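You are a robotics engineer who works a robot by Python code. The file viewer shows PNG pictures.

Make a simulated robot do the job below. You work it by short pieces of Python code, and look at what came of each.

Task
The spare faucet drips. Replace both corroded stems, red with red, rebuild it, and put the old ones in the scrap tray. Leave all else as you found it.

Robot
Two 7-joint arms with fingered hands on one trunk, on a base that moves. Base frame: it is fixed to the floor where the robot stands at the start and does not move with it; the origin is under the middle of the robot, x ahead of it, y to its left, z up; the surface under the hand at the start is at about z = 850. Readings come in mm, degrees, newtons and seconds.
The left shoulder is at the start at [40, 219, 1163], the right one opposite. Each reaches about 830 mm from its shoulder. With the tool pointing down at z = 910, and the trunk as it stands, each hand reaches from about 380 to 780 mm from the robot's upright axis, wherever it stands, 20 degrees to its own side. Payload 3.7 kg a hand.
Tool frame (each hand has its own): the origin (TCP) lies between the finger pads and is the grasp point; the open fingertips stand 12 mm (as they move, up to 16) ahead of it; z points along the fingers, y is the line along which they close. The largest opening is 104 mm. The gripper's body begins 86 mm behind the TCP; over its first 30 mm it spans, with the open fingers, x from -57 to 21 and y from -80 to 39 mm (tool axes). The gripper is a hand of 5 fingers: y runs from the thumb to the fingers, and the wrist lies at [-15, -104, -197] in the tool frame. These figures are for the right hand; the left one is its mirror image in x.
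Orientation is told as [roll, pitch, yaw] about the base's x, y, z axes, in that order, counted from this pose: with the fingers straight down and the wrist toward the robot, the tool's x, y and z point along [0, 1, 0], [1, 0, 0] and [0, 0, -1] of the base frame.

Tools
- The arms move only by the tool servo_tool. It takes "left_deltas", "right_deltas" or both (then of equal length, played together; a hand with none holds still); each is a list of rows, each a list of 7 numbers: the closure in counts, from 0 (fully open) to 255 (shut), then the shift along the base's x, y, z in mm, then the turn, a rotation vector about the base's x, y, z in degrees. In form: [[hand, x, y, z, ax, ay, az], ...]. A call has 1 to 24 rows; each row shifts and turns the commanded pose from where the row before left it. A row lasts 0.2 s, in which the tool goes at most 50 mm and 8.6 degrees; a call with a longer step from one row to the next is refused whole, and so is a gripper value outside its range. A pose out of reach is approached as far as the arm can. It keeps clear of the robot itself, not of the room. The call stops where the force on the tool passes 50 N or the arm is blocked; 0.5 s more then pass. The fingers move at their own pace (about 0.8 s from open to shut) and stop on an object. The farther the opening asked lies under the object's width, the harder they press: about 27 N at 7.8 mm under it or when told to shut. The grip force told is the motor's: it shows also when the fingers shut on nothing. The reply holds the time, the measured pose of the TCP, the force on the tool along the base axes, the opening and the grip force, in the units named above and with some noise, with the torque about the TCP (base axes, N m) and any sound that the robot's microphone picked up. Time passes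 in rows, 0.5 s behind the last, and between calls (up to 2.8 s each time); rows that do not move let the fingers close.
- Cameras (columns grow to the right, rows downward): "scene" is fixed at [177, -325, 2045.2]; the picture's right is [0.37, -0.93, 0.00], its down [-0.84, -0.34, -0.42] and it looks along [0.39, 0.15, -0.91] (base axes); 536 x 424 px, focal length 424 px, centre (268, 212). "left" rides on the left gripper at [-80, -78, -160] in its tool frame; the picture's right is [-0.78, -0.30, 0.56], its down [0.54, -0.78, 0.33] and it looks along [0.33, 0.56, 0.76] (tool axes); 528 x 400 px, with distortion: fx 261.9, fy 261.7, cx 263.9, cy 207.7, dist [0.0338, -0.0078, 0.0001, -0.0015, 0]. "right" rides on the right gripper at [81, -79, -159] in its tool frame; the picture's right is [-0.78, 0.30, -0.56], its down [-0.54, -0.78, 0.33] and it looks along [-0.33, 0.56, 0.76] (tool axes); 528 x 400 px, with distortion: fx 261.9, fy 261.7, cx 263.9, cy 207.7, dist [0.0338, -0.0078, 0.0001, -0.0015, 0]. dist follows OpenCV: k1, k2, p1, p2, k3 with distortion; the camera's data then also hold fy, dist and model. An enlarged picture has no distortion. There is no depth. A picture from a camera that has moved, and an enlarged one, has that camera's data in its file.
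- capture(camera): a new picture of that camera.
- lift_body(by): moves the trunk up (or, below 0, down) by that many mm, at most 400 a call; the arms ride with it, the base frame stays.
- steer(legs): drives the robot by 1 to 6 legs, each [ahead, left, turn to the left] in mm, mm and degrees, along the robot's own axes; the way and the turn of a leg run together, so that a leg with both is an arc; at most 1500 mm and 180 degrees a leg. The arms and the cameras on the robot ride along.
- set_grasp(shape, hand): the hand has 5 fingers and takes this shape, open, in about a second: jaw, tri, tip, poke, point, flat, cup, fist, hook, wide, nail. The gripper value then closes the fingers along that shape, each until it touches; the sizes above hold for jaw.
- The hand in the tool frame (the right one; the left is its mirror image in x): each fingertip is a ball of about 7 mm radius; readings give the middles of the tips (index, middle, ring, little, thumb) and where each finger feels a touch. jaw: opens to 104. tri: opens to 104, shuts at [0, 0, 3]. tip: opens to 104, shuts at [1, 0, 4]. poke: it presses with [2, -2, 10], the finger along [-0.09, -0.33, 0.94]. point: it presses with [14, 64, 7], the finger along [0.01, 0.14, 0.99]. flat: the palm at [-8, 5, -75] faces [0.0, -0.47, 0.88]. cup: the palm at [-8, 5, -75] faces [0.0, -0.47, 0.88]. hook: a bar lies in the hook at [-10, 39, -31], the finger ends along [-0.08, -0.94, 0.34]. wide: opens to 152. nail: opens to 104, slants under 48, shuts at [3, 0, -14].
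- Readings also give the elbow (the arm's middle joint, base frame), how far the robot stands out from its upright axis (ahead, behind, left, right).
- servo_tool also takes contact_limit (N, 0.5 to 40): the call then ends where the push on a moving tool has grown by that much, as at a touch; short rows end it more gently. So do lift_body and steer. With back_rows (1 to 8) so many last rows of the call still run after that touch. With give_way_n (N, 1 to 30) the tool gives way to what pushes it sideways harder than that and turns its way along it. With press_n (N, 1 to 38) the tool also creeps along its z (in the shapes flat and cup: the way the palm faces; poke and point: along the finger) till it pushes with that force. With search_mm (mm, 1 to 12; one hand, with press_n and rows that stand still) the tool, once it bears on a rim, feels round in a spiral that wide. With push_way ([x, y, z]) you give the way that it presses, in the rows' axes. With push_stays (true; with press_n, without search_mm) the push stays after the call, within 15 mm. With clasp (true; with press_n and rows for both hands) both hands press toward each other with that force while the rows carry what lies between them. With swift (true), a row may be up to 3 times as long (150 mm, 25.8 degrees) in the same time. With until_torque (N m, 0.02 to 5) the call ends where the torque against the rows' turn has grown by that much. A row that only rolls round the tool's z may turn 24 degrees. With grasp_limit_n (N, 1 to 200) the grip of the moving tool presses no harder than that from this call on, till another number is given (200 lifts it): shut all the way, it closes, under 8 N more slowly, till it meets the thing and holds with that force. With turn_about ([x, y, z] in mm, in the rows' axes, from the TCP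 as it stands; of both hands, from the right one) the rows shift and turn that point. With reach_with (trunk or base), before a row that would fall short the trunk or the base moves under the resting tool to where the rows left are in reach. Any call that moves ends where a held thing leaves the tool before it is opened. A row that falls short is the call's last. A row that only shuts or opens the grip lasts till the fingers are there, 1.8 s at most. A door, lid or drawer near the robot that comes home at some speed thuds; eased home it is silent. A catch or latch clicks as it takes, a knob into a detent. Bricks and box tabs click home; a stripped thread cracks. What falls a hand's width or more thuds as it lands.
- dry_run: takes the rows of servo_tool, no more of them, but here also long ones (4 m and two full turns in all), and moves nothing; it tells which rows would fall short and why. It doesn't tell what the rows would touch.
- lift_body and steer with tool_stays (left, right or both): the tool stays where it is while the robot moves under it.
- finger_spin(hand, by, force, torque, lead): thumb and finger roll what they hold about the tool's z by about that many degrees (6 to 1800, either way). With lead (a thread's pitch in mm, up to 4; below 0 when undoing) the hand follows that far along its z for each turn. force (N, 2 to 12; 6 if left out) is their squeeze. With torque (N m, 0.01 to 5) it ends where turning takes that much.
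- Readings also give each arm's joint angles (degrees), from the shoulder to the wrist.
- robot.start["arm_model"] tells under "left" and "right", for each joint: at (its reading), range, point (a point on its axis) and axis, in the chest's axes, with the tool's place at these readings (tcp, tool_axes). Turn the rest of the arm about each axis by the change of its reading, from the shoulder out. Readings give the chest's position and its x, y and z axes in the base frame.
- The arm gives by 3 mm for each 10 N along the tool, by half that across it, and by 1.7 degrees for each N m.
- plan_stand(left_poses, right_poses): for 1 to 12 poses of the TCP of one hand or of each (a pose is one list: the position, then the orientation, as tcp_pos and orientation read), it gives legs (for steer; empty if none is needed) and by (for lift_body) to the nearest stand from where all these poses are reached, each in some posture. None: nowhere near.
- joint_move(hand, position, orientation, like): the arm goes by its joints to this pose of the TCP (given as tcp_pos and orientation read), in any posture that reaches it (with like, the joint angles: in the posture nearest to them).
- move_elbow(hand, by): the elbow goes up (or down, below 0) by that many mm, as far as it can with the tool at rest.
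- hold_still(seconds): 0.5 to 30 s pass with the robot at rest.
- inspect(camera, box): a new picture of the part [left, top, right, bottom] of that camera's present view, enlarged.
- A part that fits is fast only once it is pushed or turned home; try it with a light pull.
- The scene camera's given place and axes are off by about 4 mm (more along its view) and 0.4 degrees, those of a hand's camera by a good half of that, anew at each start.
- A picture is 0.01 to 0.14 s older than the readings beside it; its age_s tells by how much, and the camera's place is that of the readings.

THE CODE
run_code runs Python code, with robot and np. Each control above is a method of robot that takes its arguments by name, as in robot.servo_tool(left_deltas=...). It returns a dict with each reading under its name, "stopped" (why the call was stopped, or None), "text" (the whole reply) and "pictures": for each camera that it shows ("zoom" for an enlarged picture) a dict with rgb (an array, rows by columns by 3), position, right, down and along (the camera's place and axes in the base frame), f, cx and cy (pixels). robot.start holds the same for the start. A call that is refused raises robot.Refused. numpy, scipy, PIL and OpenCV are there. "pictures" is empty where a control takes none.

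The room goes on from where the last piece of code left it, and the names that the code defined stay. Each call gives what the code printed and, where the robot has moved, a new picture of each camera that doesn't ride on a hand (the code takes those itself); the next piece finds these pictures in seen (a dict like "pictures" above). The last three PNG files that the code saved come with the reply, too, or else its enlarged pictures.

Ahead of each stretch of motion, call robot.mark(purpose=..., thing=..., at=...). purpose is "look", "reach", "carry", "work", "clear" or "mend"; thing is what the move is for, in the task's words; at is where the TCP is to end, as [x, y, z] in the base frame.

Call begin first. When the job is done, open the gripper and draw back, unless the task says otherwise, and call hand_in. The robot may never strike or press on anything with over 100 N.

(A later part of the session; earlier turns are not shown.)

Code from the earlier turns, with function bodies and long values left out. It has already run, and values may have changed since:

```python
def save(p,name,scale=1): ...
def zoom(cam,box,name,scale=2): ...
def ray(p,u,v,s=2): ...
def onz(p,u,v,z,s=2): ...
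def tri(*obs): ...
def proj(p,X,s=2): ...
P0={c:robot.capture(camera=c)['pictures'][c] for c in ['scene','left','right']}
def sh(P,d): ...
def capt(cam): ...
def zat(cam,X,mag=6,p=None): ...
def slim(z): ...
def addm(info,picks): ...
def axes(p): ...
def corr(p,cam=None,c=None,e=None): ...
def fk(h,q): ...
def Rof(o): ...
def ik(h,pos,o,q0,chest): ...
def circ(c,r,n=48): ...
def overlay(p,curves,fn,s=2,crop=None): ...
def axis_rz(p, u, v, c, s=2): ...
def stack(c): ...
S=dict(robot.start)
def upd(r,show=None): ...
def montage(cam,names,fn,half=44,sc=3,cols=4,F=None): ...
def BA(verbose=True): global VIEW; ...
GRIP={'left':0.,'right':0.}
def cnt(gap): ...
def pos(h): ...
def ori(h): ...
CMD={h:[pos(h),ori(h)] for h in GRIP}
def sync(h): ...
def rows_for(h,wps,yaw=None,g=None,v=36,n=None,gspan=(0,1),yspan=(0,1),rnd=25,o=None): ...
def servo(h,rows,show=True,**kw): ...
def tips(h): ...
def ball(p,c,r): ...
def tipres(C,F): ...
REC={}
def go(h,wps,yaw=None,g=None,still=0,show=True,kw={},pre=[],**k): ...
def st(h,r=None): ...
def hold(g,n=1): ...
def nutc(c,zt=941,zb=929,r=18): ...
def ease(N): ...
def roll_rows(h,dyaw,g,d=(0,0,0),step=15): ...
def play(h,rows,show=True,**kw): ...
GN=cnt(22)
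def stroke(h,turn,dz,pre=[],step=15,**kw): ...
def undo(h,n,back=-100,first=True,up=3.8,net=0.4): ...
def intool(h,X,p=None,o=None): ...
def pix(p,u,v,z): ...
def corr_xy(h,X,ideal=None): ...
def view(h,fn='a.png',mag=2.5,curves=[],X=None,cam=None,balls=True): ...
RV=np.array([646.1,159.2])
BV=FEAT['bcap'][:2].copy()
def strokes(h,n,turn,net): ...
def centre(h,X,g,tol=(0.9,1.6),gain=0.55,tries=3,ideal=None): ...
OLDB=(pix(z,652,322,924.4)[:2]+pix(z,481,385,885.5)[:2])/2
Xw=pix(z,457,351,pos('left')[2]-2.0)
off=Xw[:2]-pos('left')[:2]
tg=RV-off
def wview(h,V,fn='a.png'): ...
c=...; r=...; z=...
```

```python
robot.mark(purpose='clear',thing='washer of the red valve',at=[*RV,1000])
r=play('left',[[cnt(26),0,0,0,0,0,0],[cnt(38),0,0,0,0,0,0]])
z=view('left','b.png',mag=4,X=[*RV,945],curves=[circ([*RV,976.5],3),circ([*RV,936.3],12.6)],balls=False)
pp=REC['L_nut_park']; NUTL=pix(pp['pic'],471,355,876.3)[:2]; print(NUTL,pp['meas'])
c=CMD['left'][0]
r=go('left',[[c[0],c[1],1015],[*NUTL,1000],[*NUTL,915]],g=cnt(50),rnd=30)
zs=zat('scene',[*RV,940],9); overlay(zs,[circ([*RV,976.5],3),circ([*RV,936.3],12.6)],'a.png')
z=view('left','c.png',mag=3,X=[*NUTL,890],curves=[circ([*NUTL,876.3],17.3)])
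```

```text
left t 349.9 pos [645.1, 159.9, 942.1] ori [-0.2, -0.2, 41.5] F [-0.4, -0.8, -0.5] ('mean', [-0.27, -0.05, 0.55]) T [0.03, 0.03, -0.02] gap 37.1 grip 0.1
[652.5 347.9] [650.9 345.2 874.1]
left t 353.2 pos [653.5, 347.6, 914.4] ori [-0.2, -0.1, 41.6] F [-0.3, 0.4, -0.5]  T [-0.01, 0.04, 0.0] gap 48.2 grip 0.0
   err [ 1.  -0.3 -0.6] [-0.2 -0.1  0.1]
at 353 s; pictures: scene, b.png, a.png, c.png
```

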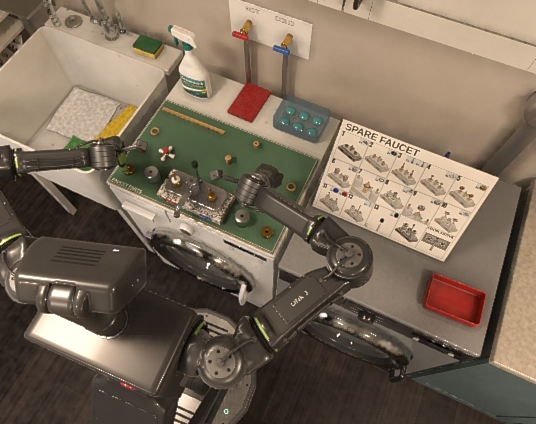

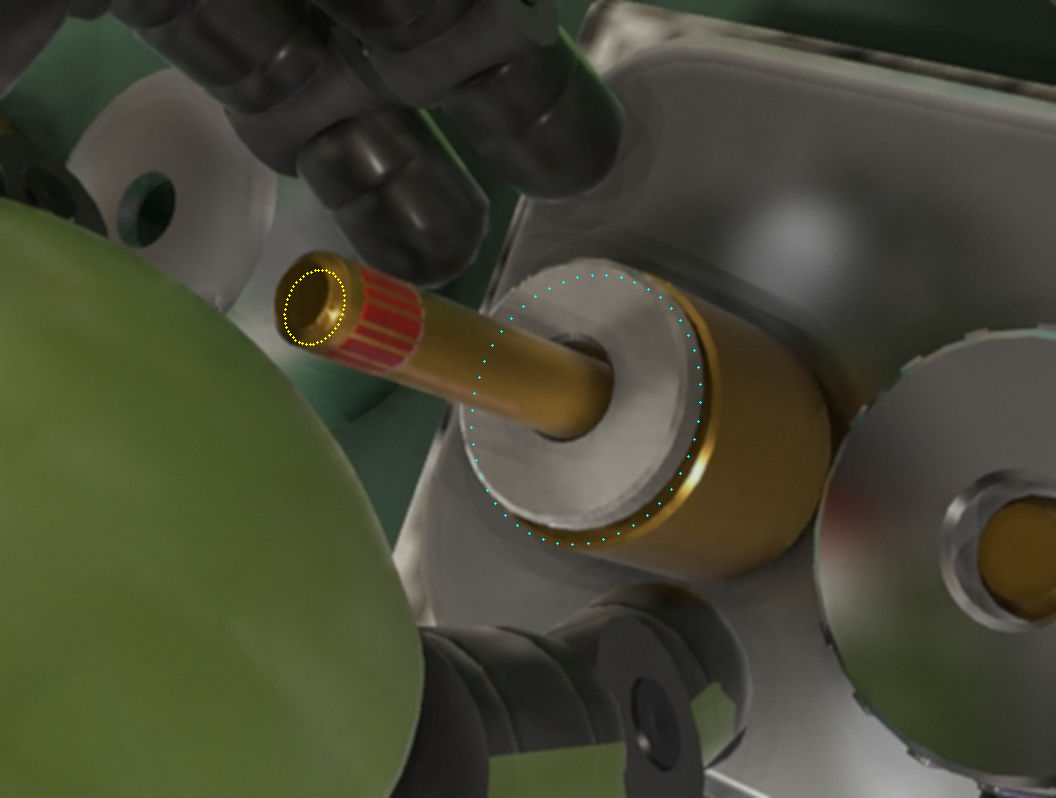

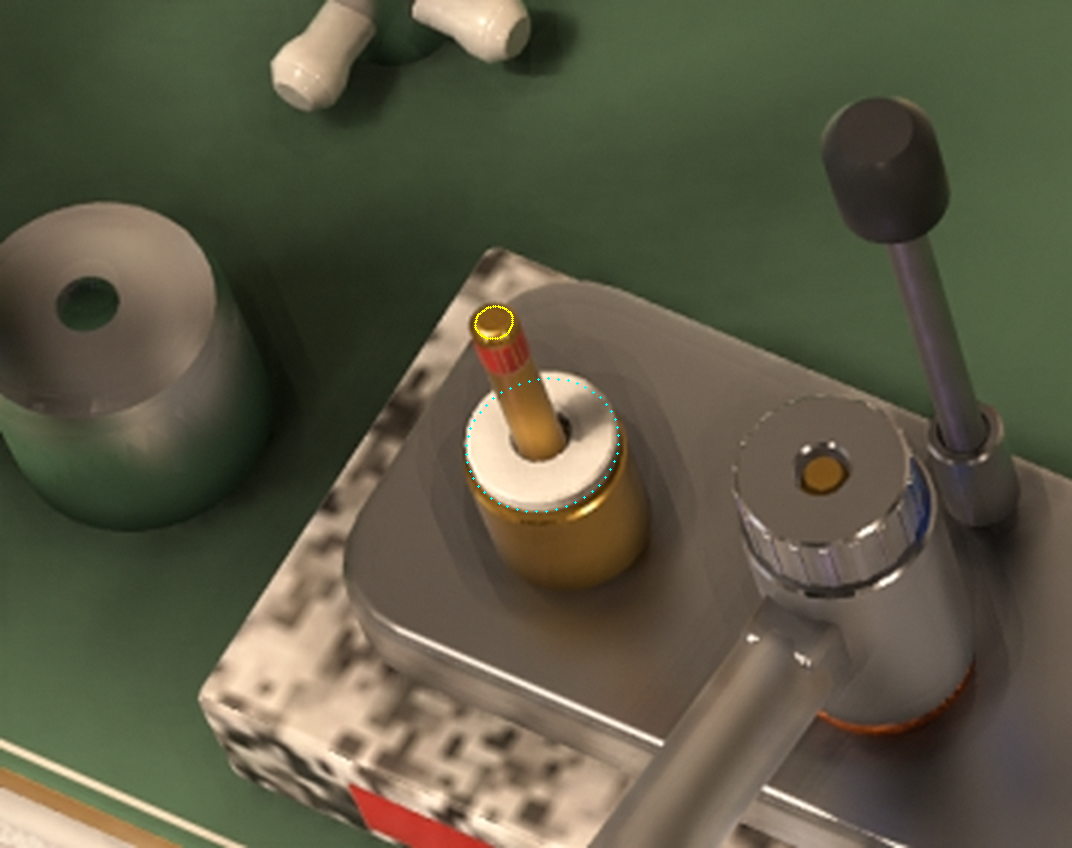

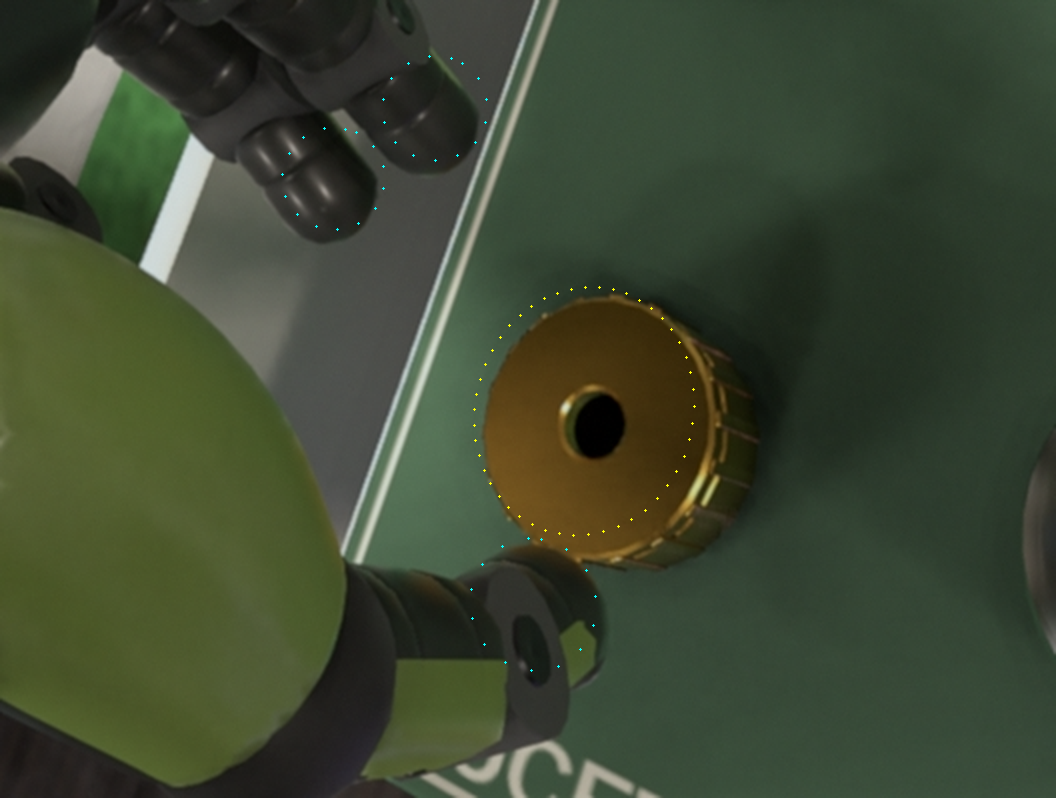

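```python
NUTL=pix(z,593,421,877)[:2]; print(NUTL)
robot.mark(purpose='reach',thing='washer of the blue valve',at=[*OLDB,887.6])
r=upd(robot.set_grasp(shape='tri',hand='right')); GRIP['right']=0.
CMD['right'][0][2]+=2.5
tg=OLDB-np.array([1.0,0.3])
r=go('right',[[*tg,902]],v=22,g=cnt(38),gspan=(0,0.7))
z=view('right',mag=4,X=[*OLDB,895],curves=[circ([*OLDB,924.4],3),circ([*OLDB,885.3],12.6)]); print(S['right_fingertips'])
```

```text
[651.3 344.9]
right t 355.4 pos [697.5, -99.5, 899.4] ori [0.1, 0.0, 0.5] F [-0.9, 0.0, 0.2]  T [0.0, 0.04, 0.01] gap 41.5 grip 0.1
   err [-1.3 -0.2 -2.6] [0.1 0.  0.5]
[[7.6, 28.1, 4.1], [-9.0, 27.8, 3.4], [-24.4, -6.5, -55.7], [-36.7, -8.5, -62.3], [-0.4, -28.9, 2.8]]
at 355 s; pictures: scene, a.png
```

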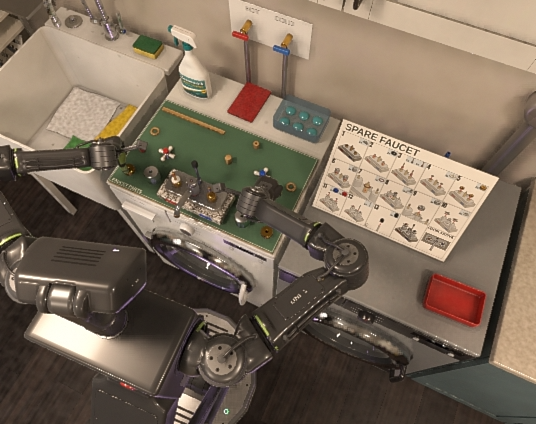

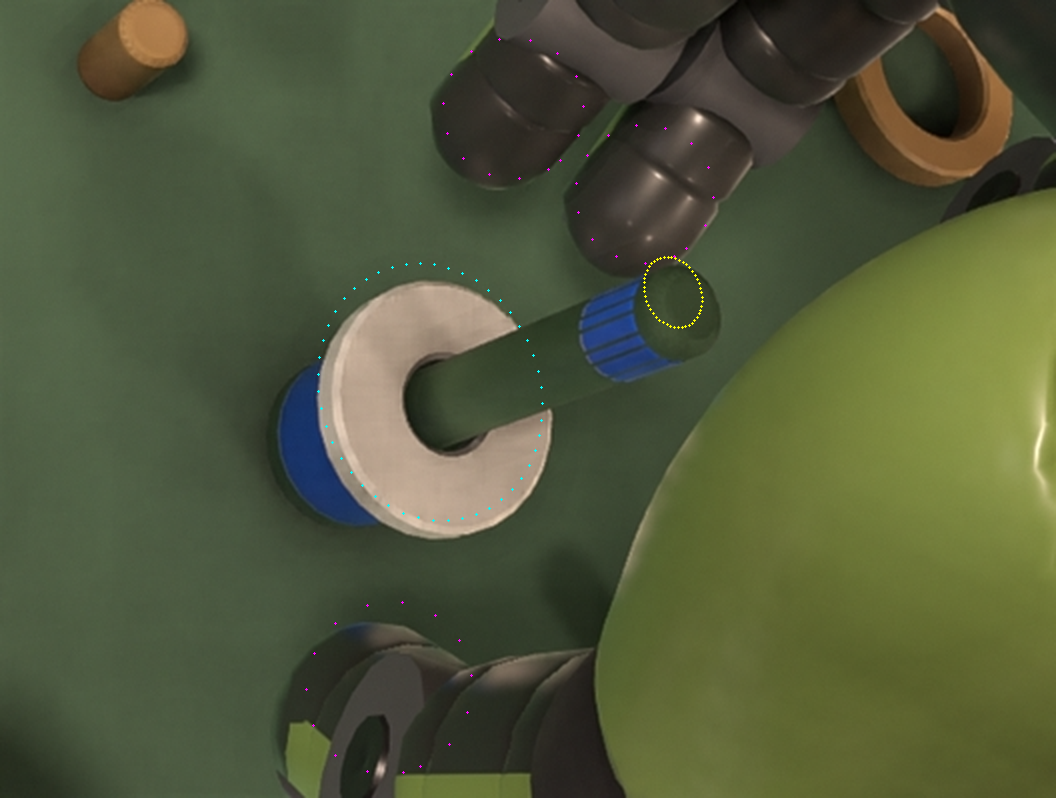

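```python
Wb=pix(z,446,404,885.3); print(Wb,pix(z,684,308,924.4))
r=go('right',[CMD['right'][0]+[0.5,-1.0,-11.2]],n=3,g=cnt(31))
for i in range(2):
    e=887.6-pos('right')[2]
    if abs(e)>1.0: r=play('right',[[cnt(28),0,0,float(e*0.75),0,0,0]])
print(intool('right',Wb))
if 886.4<pos('right')[2]<888.8:
    r=play('right',hold(255,2),grasp_limit_n=4); print(S['right_fingertips'])
z=view('right',mag=4,X=[*OLDB,895],curves=[circ(Wb,12.6)])
```

```text
[ 699.2 -100.7  885.3] [ 699.1 -100.4  924.4]
right t 356.5 pos [698.5, -100.6, 890.3] ori [0.1, 0.0, 0.5] F [0.0, 0.3, 0.0]  T [0.01, 0.03, 0.02] gap 30.4 grip 0.1
   err [-0.8 -0.3 -0.5] [0.1 0.  0.5]
right t 357.1 pos [698.1, -102.0, 889.0] ori [0.1, 0.0, 0.6] F [0.1, -0.1, 0.5]  T [0.0, 0.0, 0.03] gap 27.8 grip 0.1
right t 357.5 pos [699.0, -100.4, 887.6] ori [0.1, 0.0, 0.5] F [-0.5, 0.7, 0.6]  T [-0.01, -0.01, -0.04] gap 28.4 grip 0.2
[-0.3  0.2  2.3]
right t 358.9 pos [699.1, -100.2, 887.7] ori [0.1, 0.0, 0.5] F [0.9, -0.4, 0.0] ('mean', [0.49, 0.06, 0.04]) T [0.01, -0.02, 0.01] gap 19.2 grip 3.2
   | right_touch: [[6.2, 10.2, 3.6], [-8.6, 11.0, 2.9], -, -, [-1.0, -12.0, 3.4]]
[[9.5, 15.6, 3.7], [-8.8, 15.4, 2.7], [-24.2, -7.2, -60.5], [-35.3, -7.9, -66.2], [0.4, -18.2, 2.9]]
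at 359 s; pictures: scene, a.png
```

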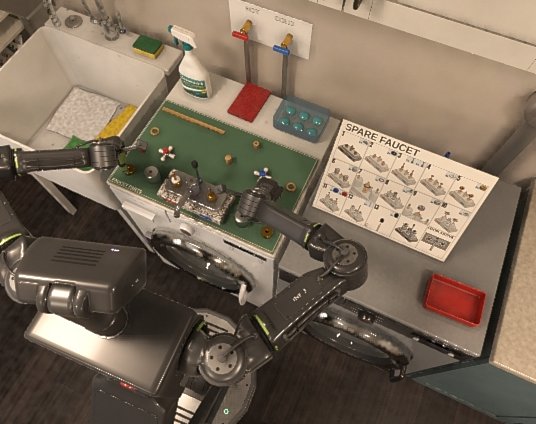

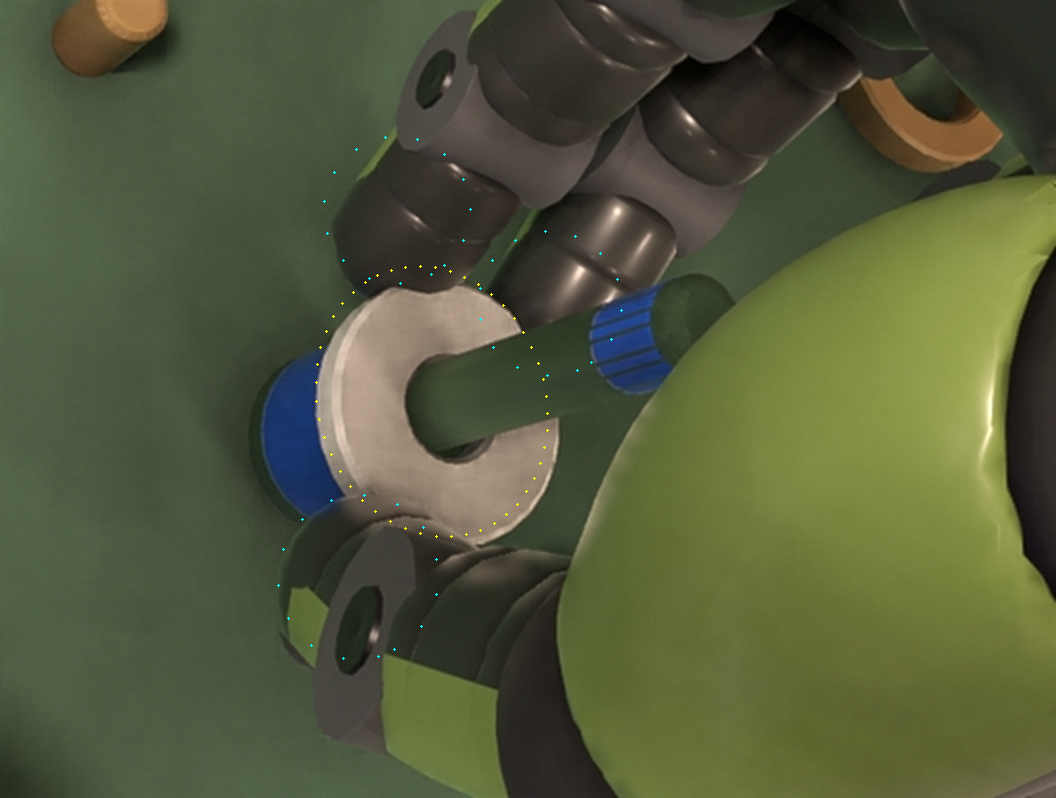

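```python
robot.mark(purpose='carry',thing='washer of the blue valve',at=[*BV,941])
r=go('right',[CMD['right'][0]+[0,0,56]],n=9)
z=view('right','b.png',mag=4,X=pos('right')-[0,0,15],curves=[circ([*OLDB,924.4],3)])
```

```text
right t 361.0 pos [698.1, -99.3, 945.5] ori [0.1, -0.1, 0.5] F [0.2, 0.5, -0.2]  T [0.0, -0.02, 0.0] gap 16.7 grip 4.2
   | right_touch: [[5.8, 9.0, 3.6], [-8.3, 10.1, 3.7], -, -, [-1.2, -12.1, 2.6]]
   err [-1.2  1.   1.8] [ 0.1 -0.1  0.5]
at 361 s; pictures: scene, b.png
```

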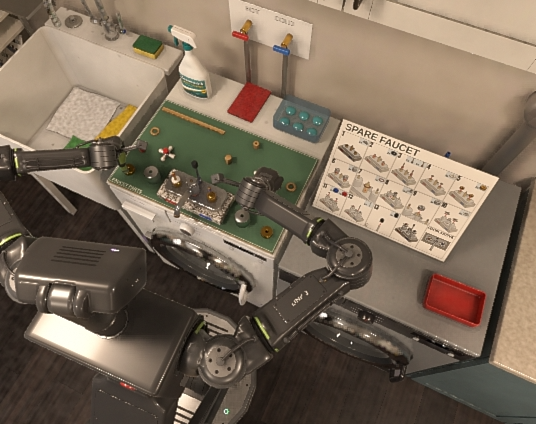

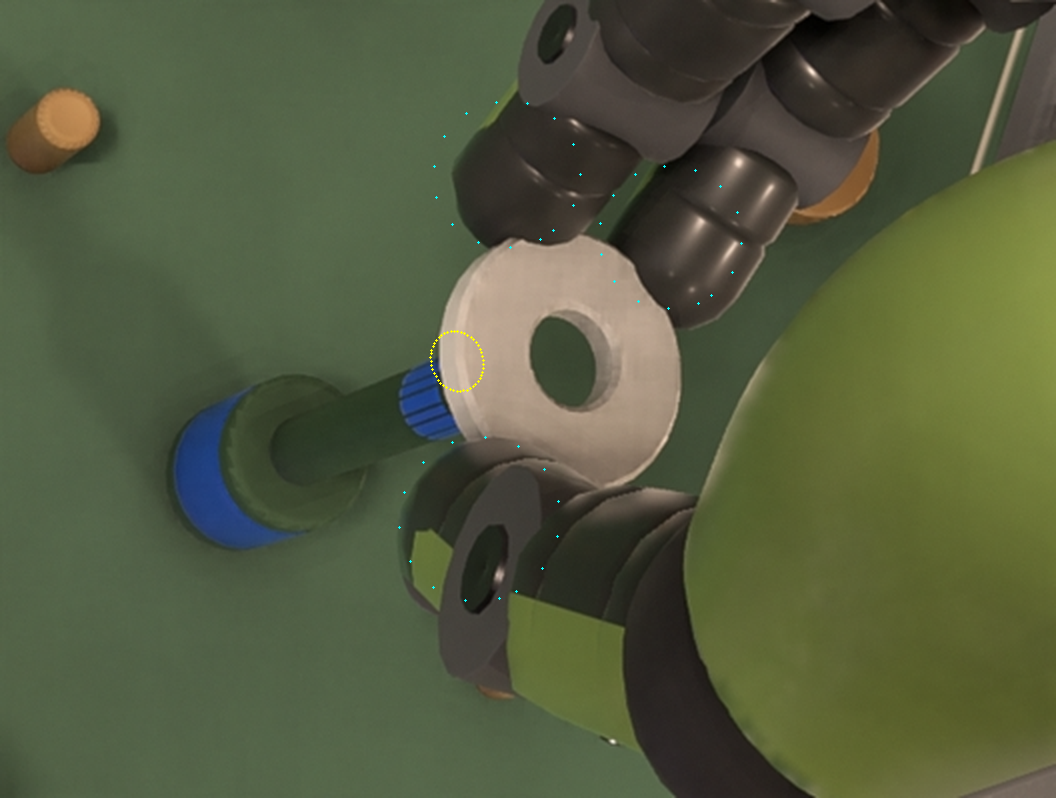

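```python
Xw=pix(z,576,357,pos('right')[2]-2.0); off=Xw[:2]-pos('right')[:2]; print(intool('right',Xw),off)
tg=BV-off; c=CMD['right'][0]
r=go('right',[[c[0],c[1],1005],[tg[0],tg[1],1010],[tg[0],tg[1],991]],rnd=45,v=32)
r=go('right',[[tg[0],tg[1],984.5]],n=2)
z=wview('right',BV); print(pos('right')[:2]+off-BV)
```

```text
[-2.7 -0.5  2. ] [-0.5 -2.7]
right t 363.1 pos [638.4, 42.9, 991.7] ori [0.1, -0.1, 0.5] F [0.7, 0.0, 0.5]  T [-0.01, -0.01, -0.02] gap 16.7 grip 4.0
   | right_touch: [[6.4, 9.1, 3.5], [-9.0, 10.1, 3.4], -, -, [-1.2, -12.4, 3.6]]
   err [-1.6  0.9  0.7] [ 0.1 -0.1  0.5]
right t 364.7 pos [639.2, 42.7, 986.4] ori [0.1, 0.0, 0.5] F [0.4, 0.2, 0.5]  T [-0.02, 0.0, -0.03] gap 17.1 grip 4.3
   | right_touch: [[5.6, 8.8, 4.1], [-7.0, 9.5, 2.8], -, -, [-1.0, -11.8, 2.4]]
   err [-0.8  0.7  1.9] [0.1 0.  0.5]
[-0.8  0.7]
at 365 s; pictures: scene, a.png
```

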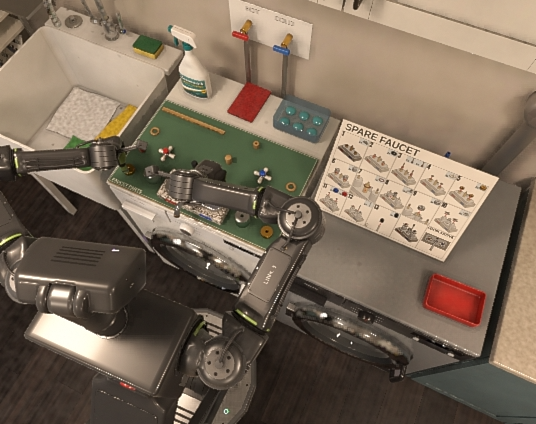

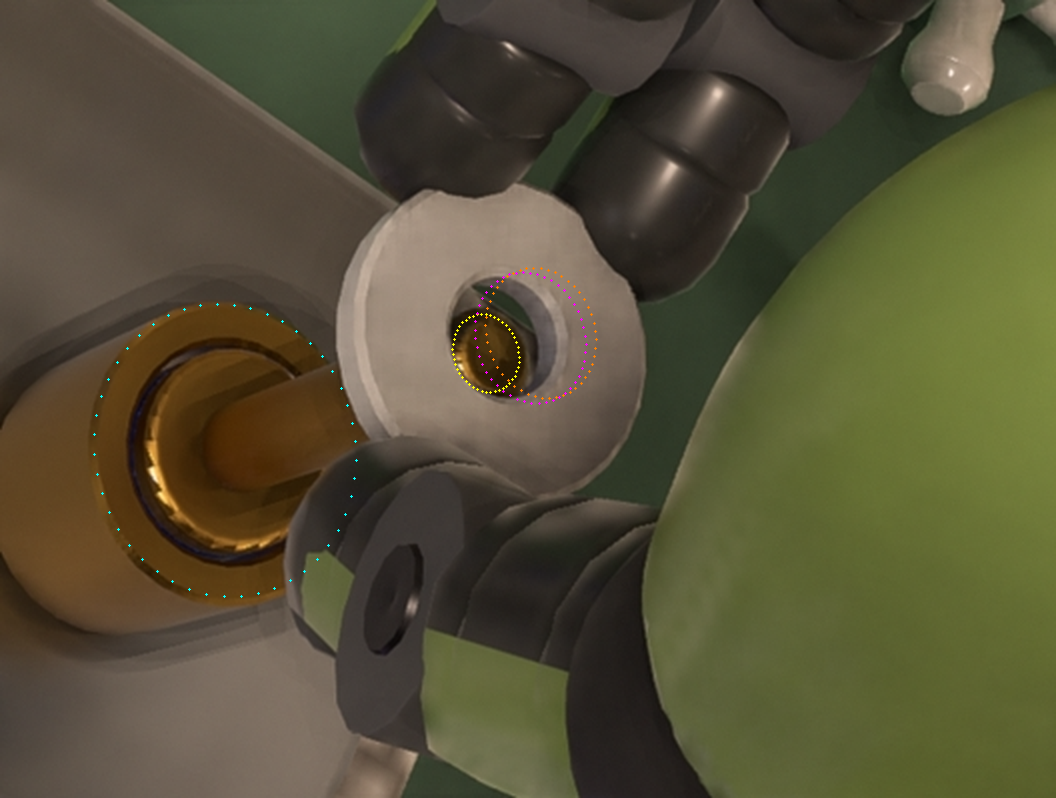

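```python
CAMT={'left':np.array([-80,-78,-160.]),'right':np.array([81,-79,-159.])}
def camtool(h,p): return Rof(ori(h)).T@(p['position']-pos(h))
print(camtool('right',z), camtool('right',capt('right')), camtool('right',capt('right')),pos('right'))
for k,v in REC.items():
    if 'pic' in v: print(k,v['pic']['position']-v['meas'],v['pic']['age_s'])
z2=wview('right',BV)
print(z2['position'],z['position'],z2['cx'],z['cx'])
```

```text
[  81.7  -78.2 -158.7] [  81.7  -78.2 -158.7] [  81.7  -78.2 -158.7] [639.2  42.7 986.4]
L_handle_on [  -7.4 -113.7  190. ] 0.037
L_handle_park [  -7.6 -114.   159. ] 0.034
L_cover_on [  -6.7 -113.2  158.2] 0.021
L_cover_park [  -6.4 -113.3  159. ] 0.048
L_nut_on [  41.4 -104.9  159.4] 0.027
L_nut_park [  -5.7 -112.6  160.4] 0.038
L_stem_on [  -5.9 -111.5  159.5] 0.038
L_stem_out [  -7.2 -109.9  160.2] 0.052
L_old_park [  -5.9 -112.7  159.2] 0.052
R_handle_on [  9.4 113.3 157.8] 0.029
R_handle_park [  9.3 113.1 159.4] 0.03
R_cover_on [  9.2 112.7 158.1] 0.047
R_cover_park [  9.5 113.5 159.6] 0.031
R_nut_on [-109.    32.6  159.4] 0.047
R_nut_park [-79.2  80.5 159.2] 0.04
R_stem_on [-78.6  81.3 160.2] 0.038
R_stem_out [-81.   81.5 159.1] 0.038
R_old_park [-78.7  80.8 157.6] 0.025
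L_washer [  -7.2 -112.1  159.9] 0.054
[ 560.3  123.4 1145.2] [ 560.3  123.4 1145.2] 302.9 302.9
at 365 s; pictures: a.png
```

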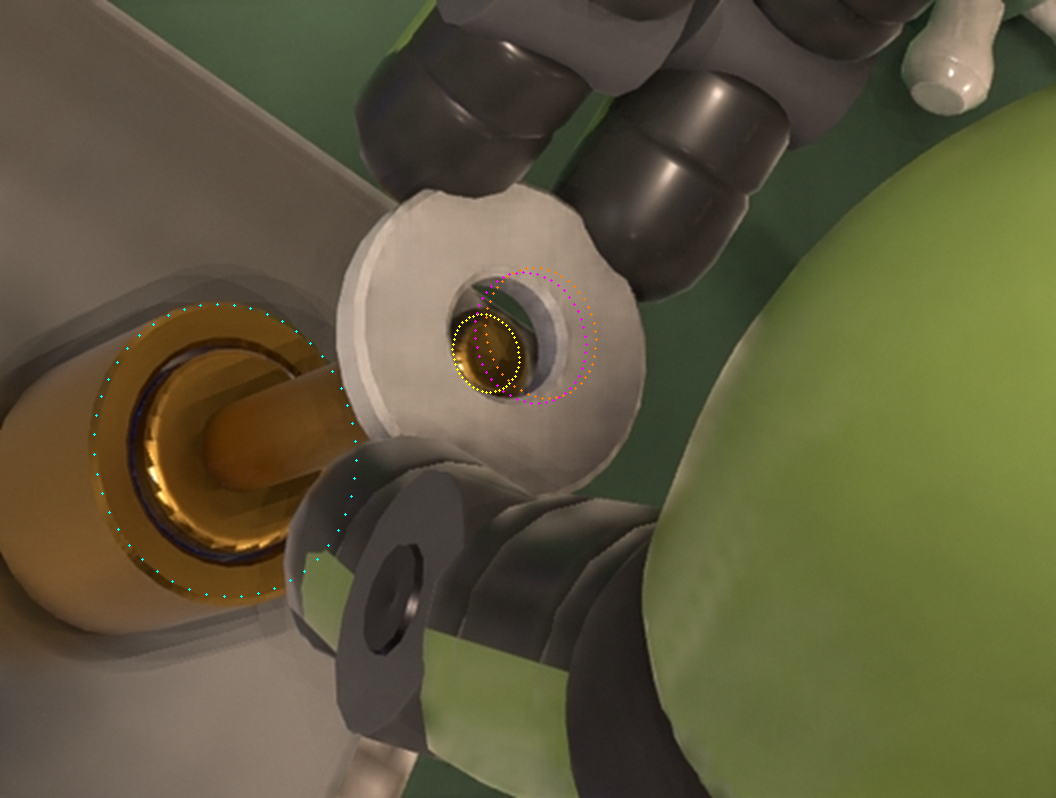

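```python
RCT={h:Rof(robot.start[h+'_orientation']).T@axes(P0[h]) for h in ('left','right')}
def toolpose(p):
    h=p['cam']; R=axes(p)@RCT[h].T; return np.array(p['position'])-R@CAMT[h],R
def inhand(p,u,v,zt):
    t,R=toolpose(p); o,d=ray(corr(p),u,v); o=R.T@(o-t); d=R.T@d; return o+d*(zt-o[2])/d[2]
def tw(p,x):
    t,R=toolpose(p); return t+R@np.array(x,float)
def tcirc(p,x,r): return np.array([tw(p,q) for q in circ(x,r)])
HW=inhand(z2,507,336,2.0); print(HW,tw(z2,HW)[:2]-BV)
def wview(h,V,fn='a.png',H=None,mag=5):
    H=HW if H is None else H
    z=zat(h,[*V,972],mag); w=tw(z,H)
    overlay(z,[circ([*V,976.5],3),circ([*V,932.5],13),tcirc(z,H,4.9),circ([*V,w[2]],4.9)],fn); print('   off axis',w[:2]-V,'z',round(w[2],1)); return z
r=play('right',[[255,1.1,-1.6,-2.0,0,0,0]])
z=wview('right',BV)
```

```text
[-1.1 -2.1  2. ] [-1.6  2.5]
right t 365.3 pos [641.2, 40.9, 983.6] ori [0.1, 0.0, 0.5] F [-0.7, -0.2, -1.5]  T [-0.02, -0.02, 0.03] gap 17.1 grip 4.2
   | right_touch: [[5.4, 8.5, 3.4], [-6.5, 9.8, 2.7], -, -, [-0.4, -11.7, 2.7]]
   off axis [1.1 0.5] z 981.0
at 365 s; pictures: scene, a.png
```

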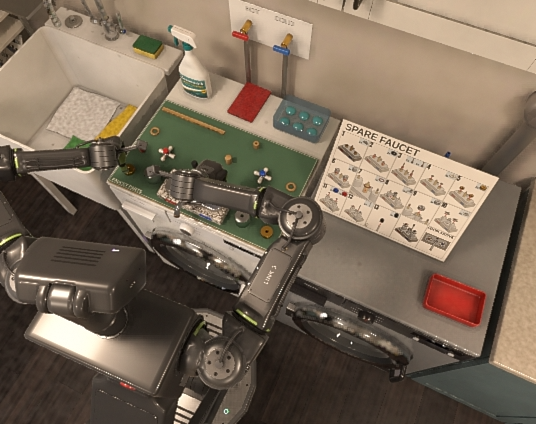

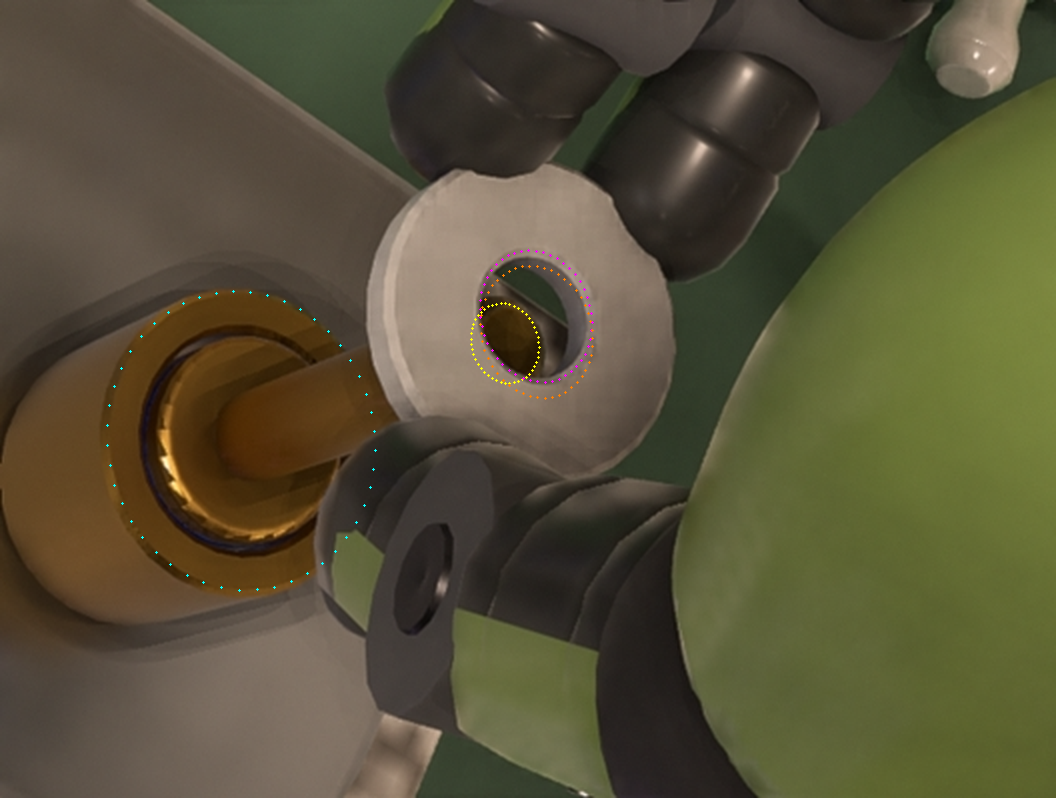

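```python
robot.mark(purpose='work',thing='washer of the blue valve (onto the stem)',at=[*tg,941])
r=go('right',[CMD['right'][0]+[-0.5,-0.2,-11]],n=4,kw=dict(contact_limit=2))
z=wview('right',BV,'b.png')
if not r['stopped']:
    c=CMD['right'][0].copy(); c[2]=936
    r=go('right',[c],n=9,kw=dict(contact_limit=2))
    z=view('right',mag=4,X=[*BV,945],curves=[circ([*BV,976.5],3),circ([*BV,936.8],12.6)],balls=False)
```

```text
right t 366.6 pos [640.3, 40.9, 971.0] ori [0.1, 0.0, 0.5] F [-0.1, 0.0, 0.1]  T [0.03, -0.02, 0.0] gap 17.1 grip 4.7
   | right_touch: [[6.6, 8.4, 3.6], [-7.1, 10.5, 2.7], -, -, [-0.2, -12.2, 2.3]]
   err [-0.3  0.7 -0.5] [0.1 0.  0.5]
   off axis [-0.6  0.2] z 969.6
right t 368.9 pos [638.5, 40.0, 942.8] ori [0.1, -0.1, 0.5] F [0.6, 0.8, 1.4]  T [0.0, -0.02, 0.03] gap 15.5 grip 3.8
   | right_touch: [[6.0, 9.6, 6.4], [-6.7, 11.4, 4.7], -, -, [-0.9, -11.6, 2.3]]
   | stopped in row 9 (right hand): the force on the tool changed by as much as was asked; the commanded pose now lies on the row's line, as far along as the tool got
at 369 s; pictures: scene, b.png, a.png
```

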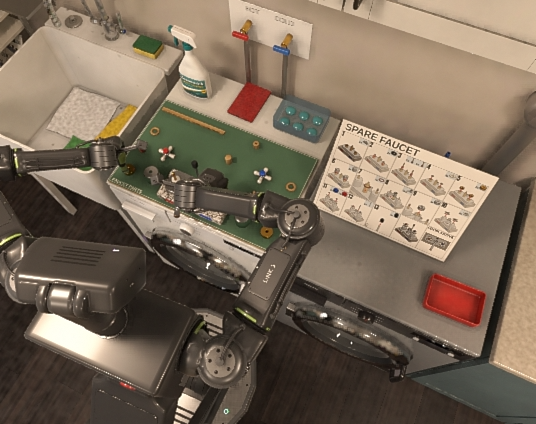

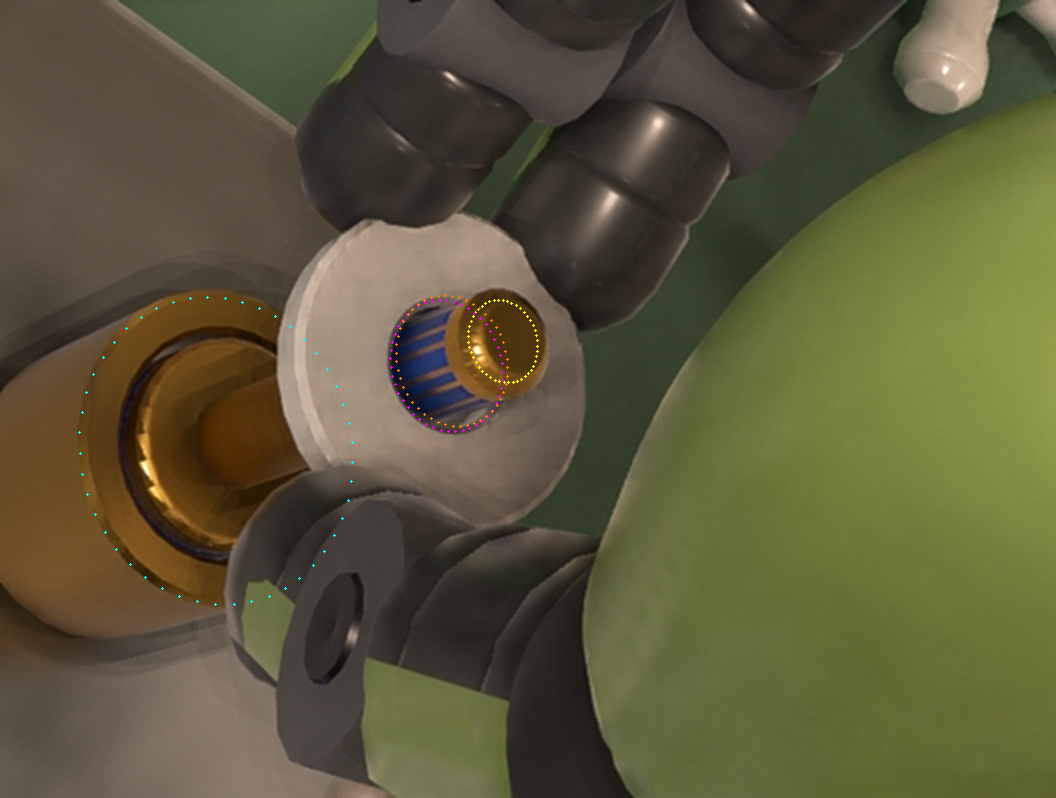

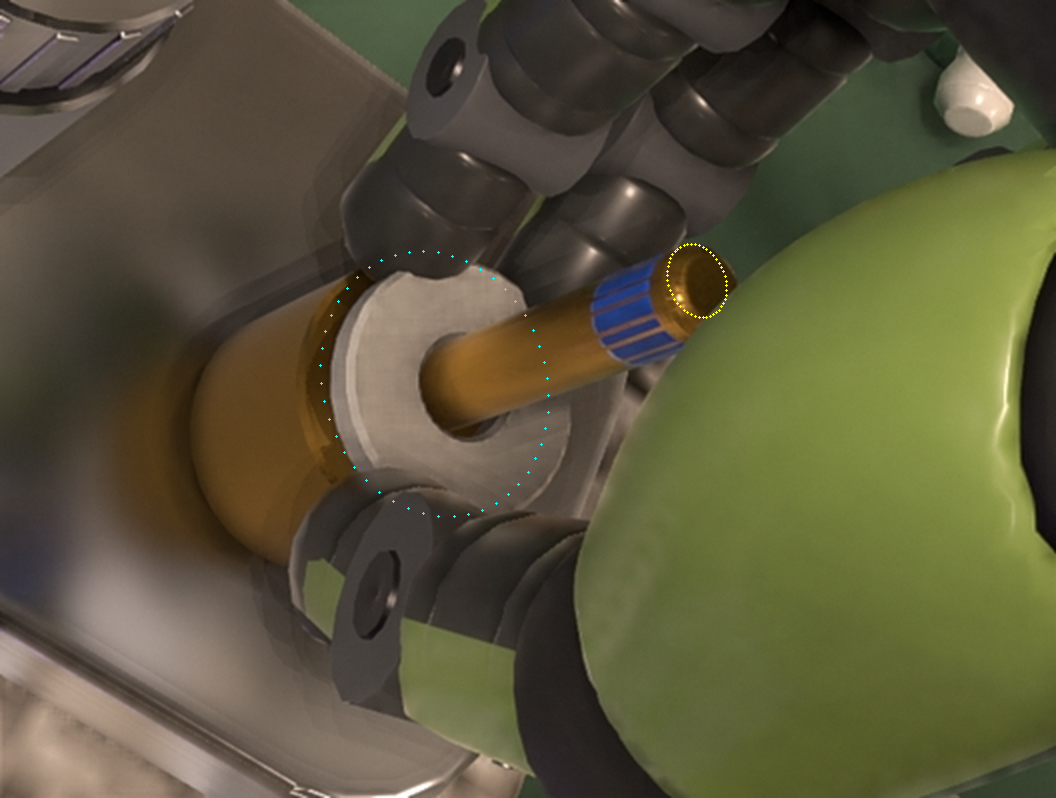

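```python
robot.mark(purpose='clear',thing='washer of the blue valve',at=[*BV,1000])
r=play('right',[[cnt(26),0,0,0,0,0,0],[cnt(38),0,0,0,0,0,0]],show=False)
pp=REC['R_nut_park']; NUTR=pix(pp['pic'],547,364,876.5)[:2]; print(NUTR,pp['meas'])
c=CMD['right'][0]
r=go('right',[[c[0],c[1],1015],[*NUTR,1000],[*NUTR,915]],g=cnt(50),rnd=30)
zs=zat('scene',[*((RV+BV)/2),940],7); overlay(zs,[circ([*RV,936.5],12.6),circ([*BV,936.5],12.6)],'b.png')
ZNR=view('right','c.png',mag=3,X=[*NUTR,890],curves=[circ([*NUTR,876.5],17.3)])
tg=NUTL-(Rof(ori('left'))@np.array([0.0,0.6,0]))[:2]
robot.mark(purpose='reach',thing='nut of the red valve',at=[*tg,875])
r=go('left',[[*tg,886]],v=18,g=cnt(47))
r=go('left',[[*tg,876-(pos('left')[2]-886)*0.7]],n=3)
z=view('left',mag=3,X=[*NUTL,880],curves=[circ([*NUTL,876.5],17.3)])
```

```text
[ 618.8 -146.6] [ 619.2 -145.5  874. ]
right t 373.4 pos [619.3, -149.5, 913.9] ori [0.1, -0.1, 0.5] F [0.1, 0.0, -0.5]  T [-0.02, -0.04, -0.03] gap 46.8 grip 0.0
   err [ 0.5 -2.9 -1.1] [ 0.1 -0.1  0.5]
left t 374.2 pos [651.9, 344.9, 884.6] ori [-0.1, -0.2, 41.5] F [-0.4, 0.2, -0.6]  T [0.0, 0.03, 0.03] gap 47.1 grip 0.1
   err [ 1.   0.4 -1.4] [-0.1 -0.2 -0. ]
left t 375.1 pos [649.1, 345.3, 876.4] ori [-0.1, -0.2, 41.6] F [0.3, -0.5, 0.8]  T [-0.03, -0.02, 0.04] gap 47.1 grip 0.3
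   err [-1.8  0.8 -0.6] [-0.1 -0.2  0.1]
at 375 s; pictures: scene, b.png, c.png, a.png
```

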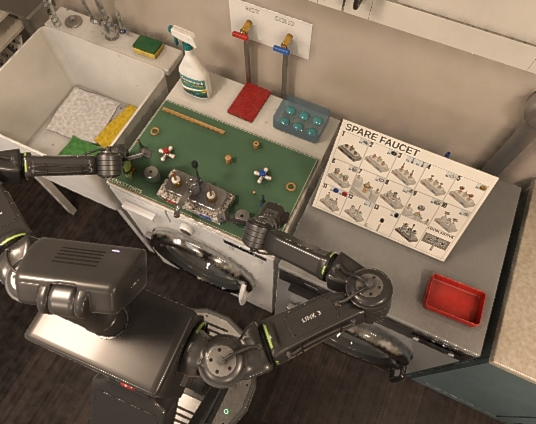

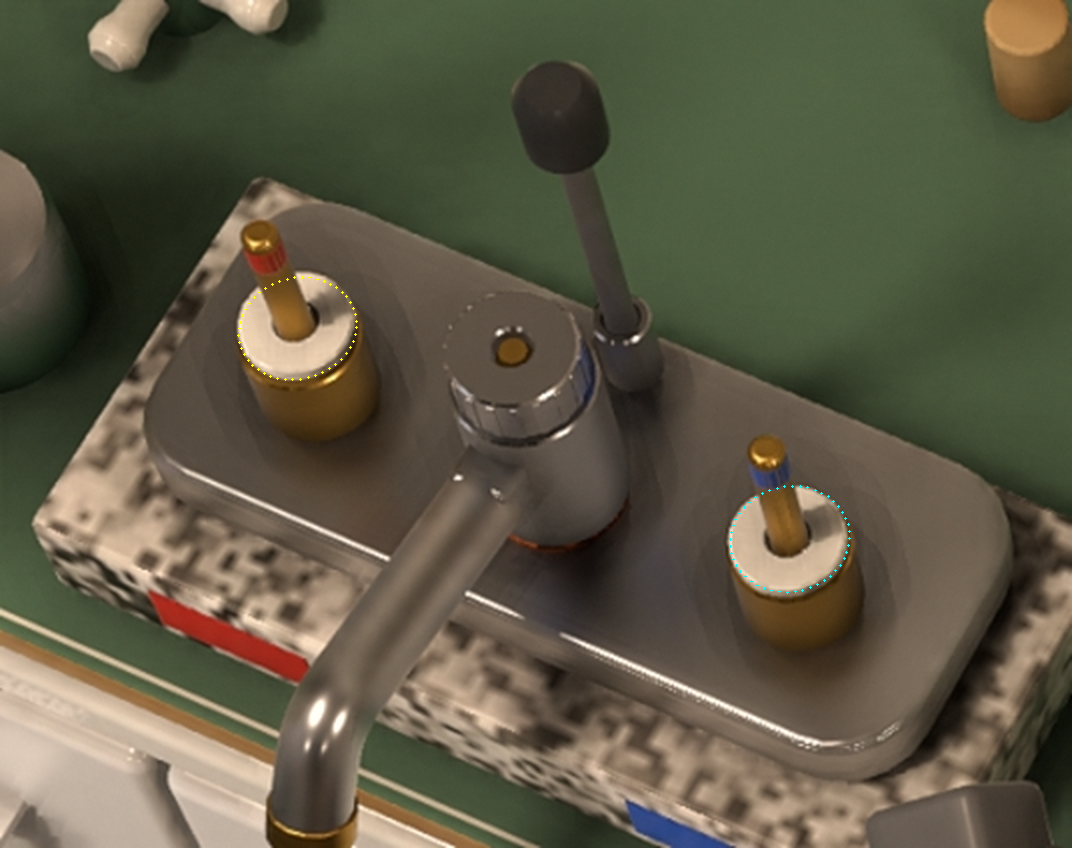

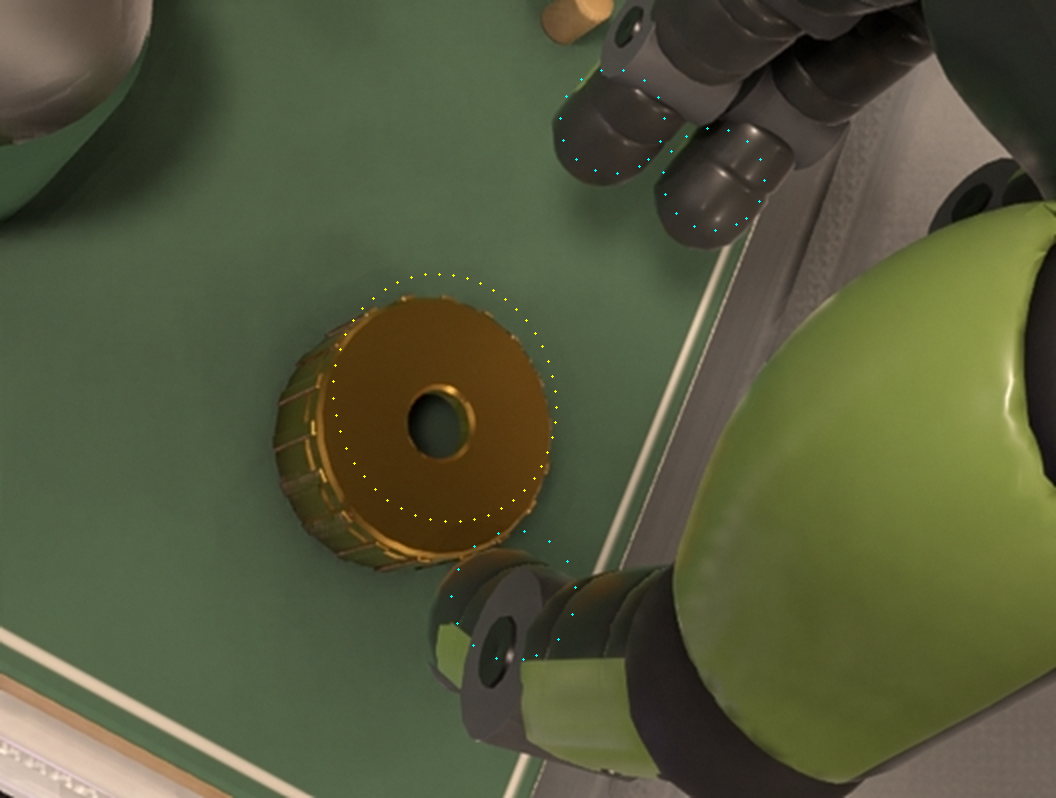

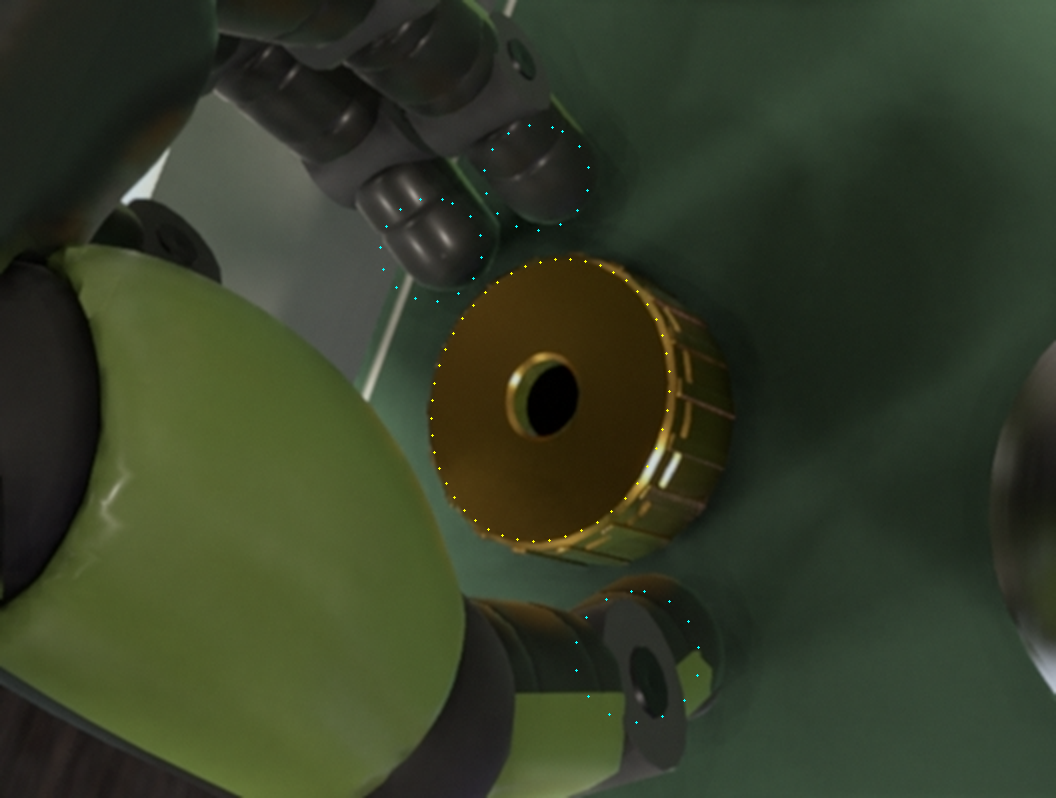

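```python
NUTR=pix(ZNR,441,422,876.5)[:2]; print(NUTR)
r=play('left',[[cnt(40),0.6,-0.3,-1.2,0,0,0],[GN,0,0,0,0,0,0],[GN,0,0,0,0,0,0]],grasp_limit_n=10)
zg=view('left','b.png',mag=4,X=[*NUTL,878],curves=[circ([*NUTL,876.5],17.3)]); zt=toolpose(zg)[0][2]; print(zt)
```

```text
[ 614.8 -147. ]
left t 376.6 pos [651.2, 343.2, 875.4] ori [-0.1, -0.2, 41.6] F [-0.2, 0.0, 0.8] ('mean', [0.38, -0.11, 0.4]) T [0.0, -0.01, 0.0] gap 30.5 grip 9.8
   | left_touch: [[-7.2, 18.8, 3.5], [5.8, 18.1, 3.2], -, -, [-0.1, -15.9, 3.3]]
874.80821974524
at 377 s; pictures: scene, b.png
```

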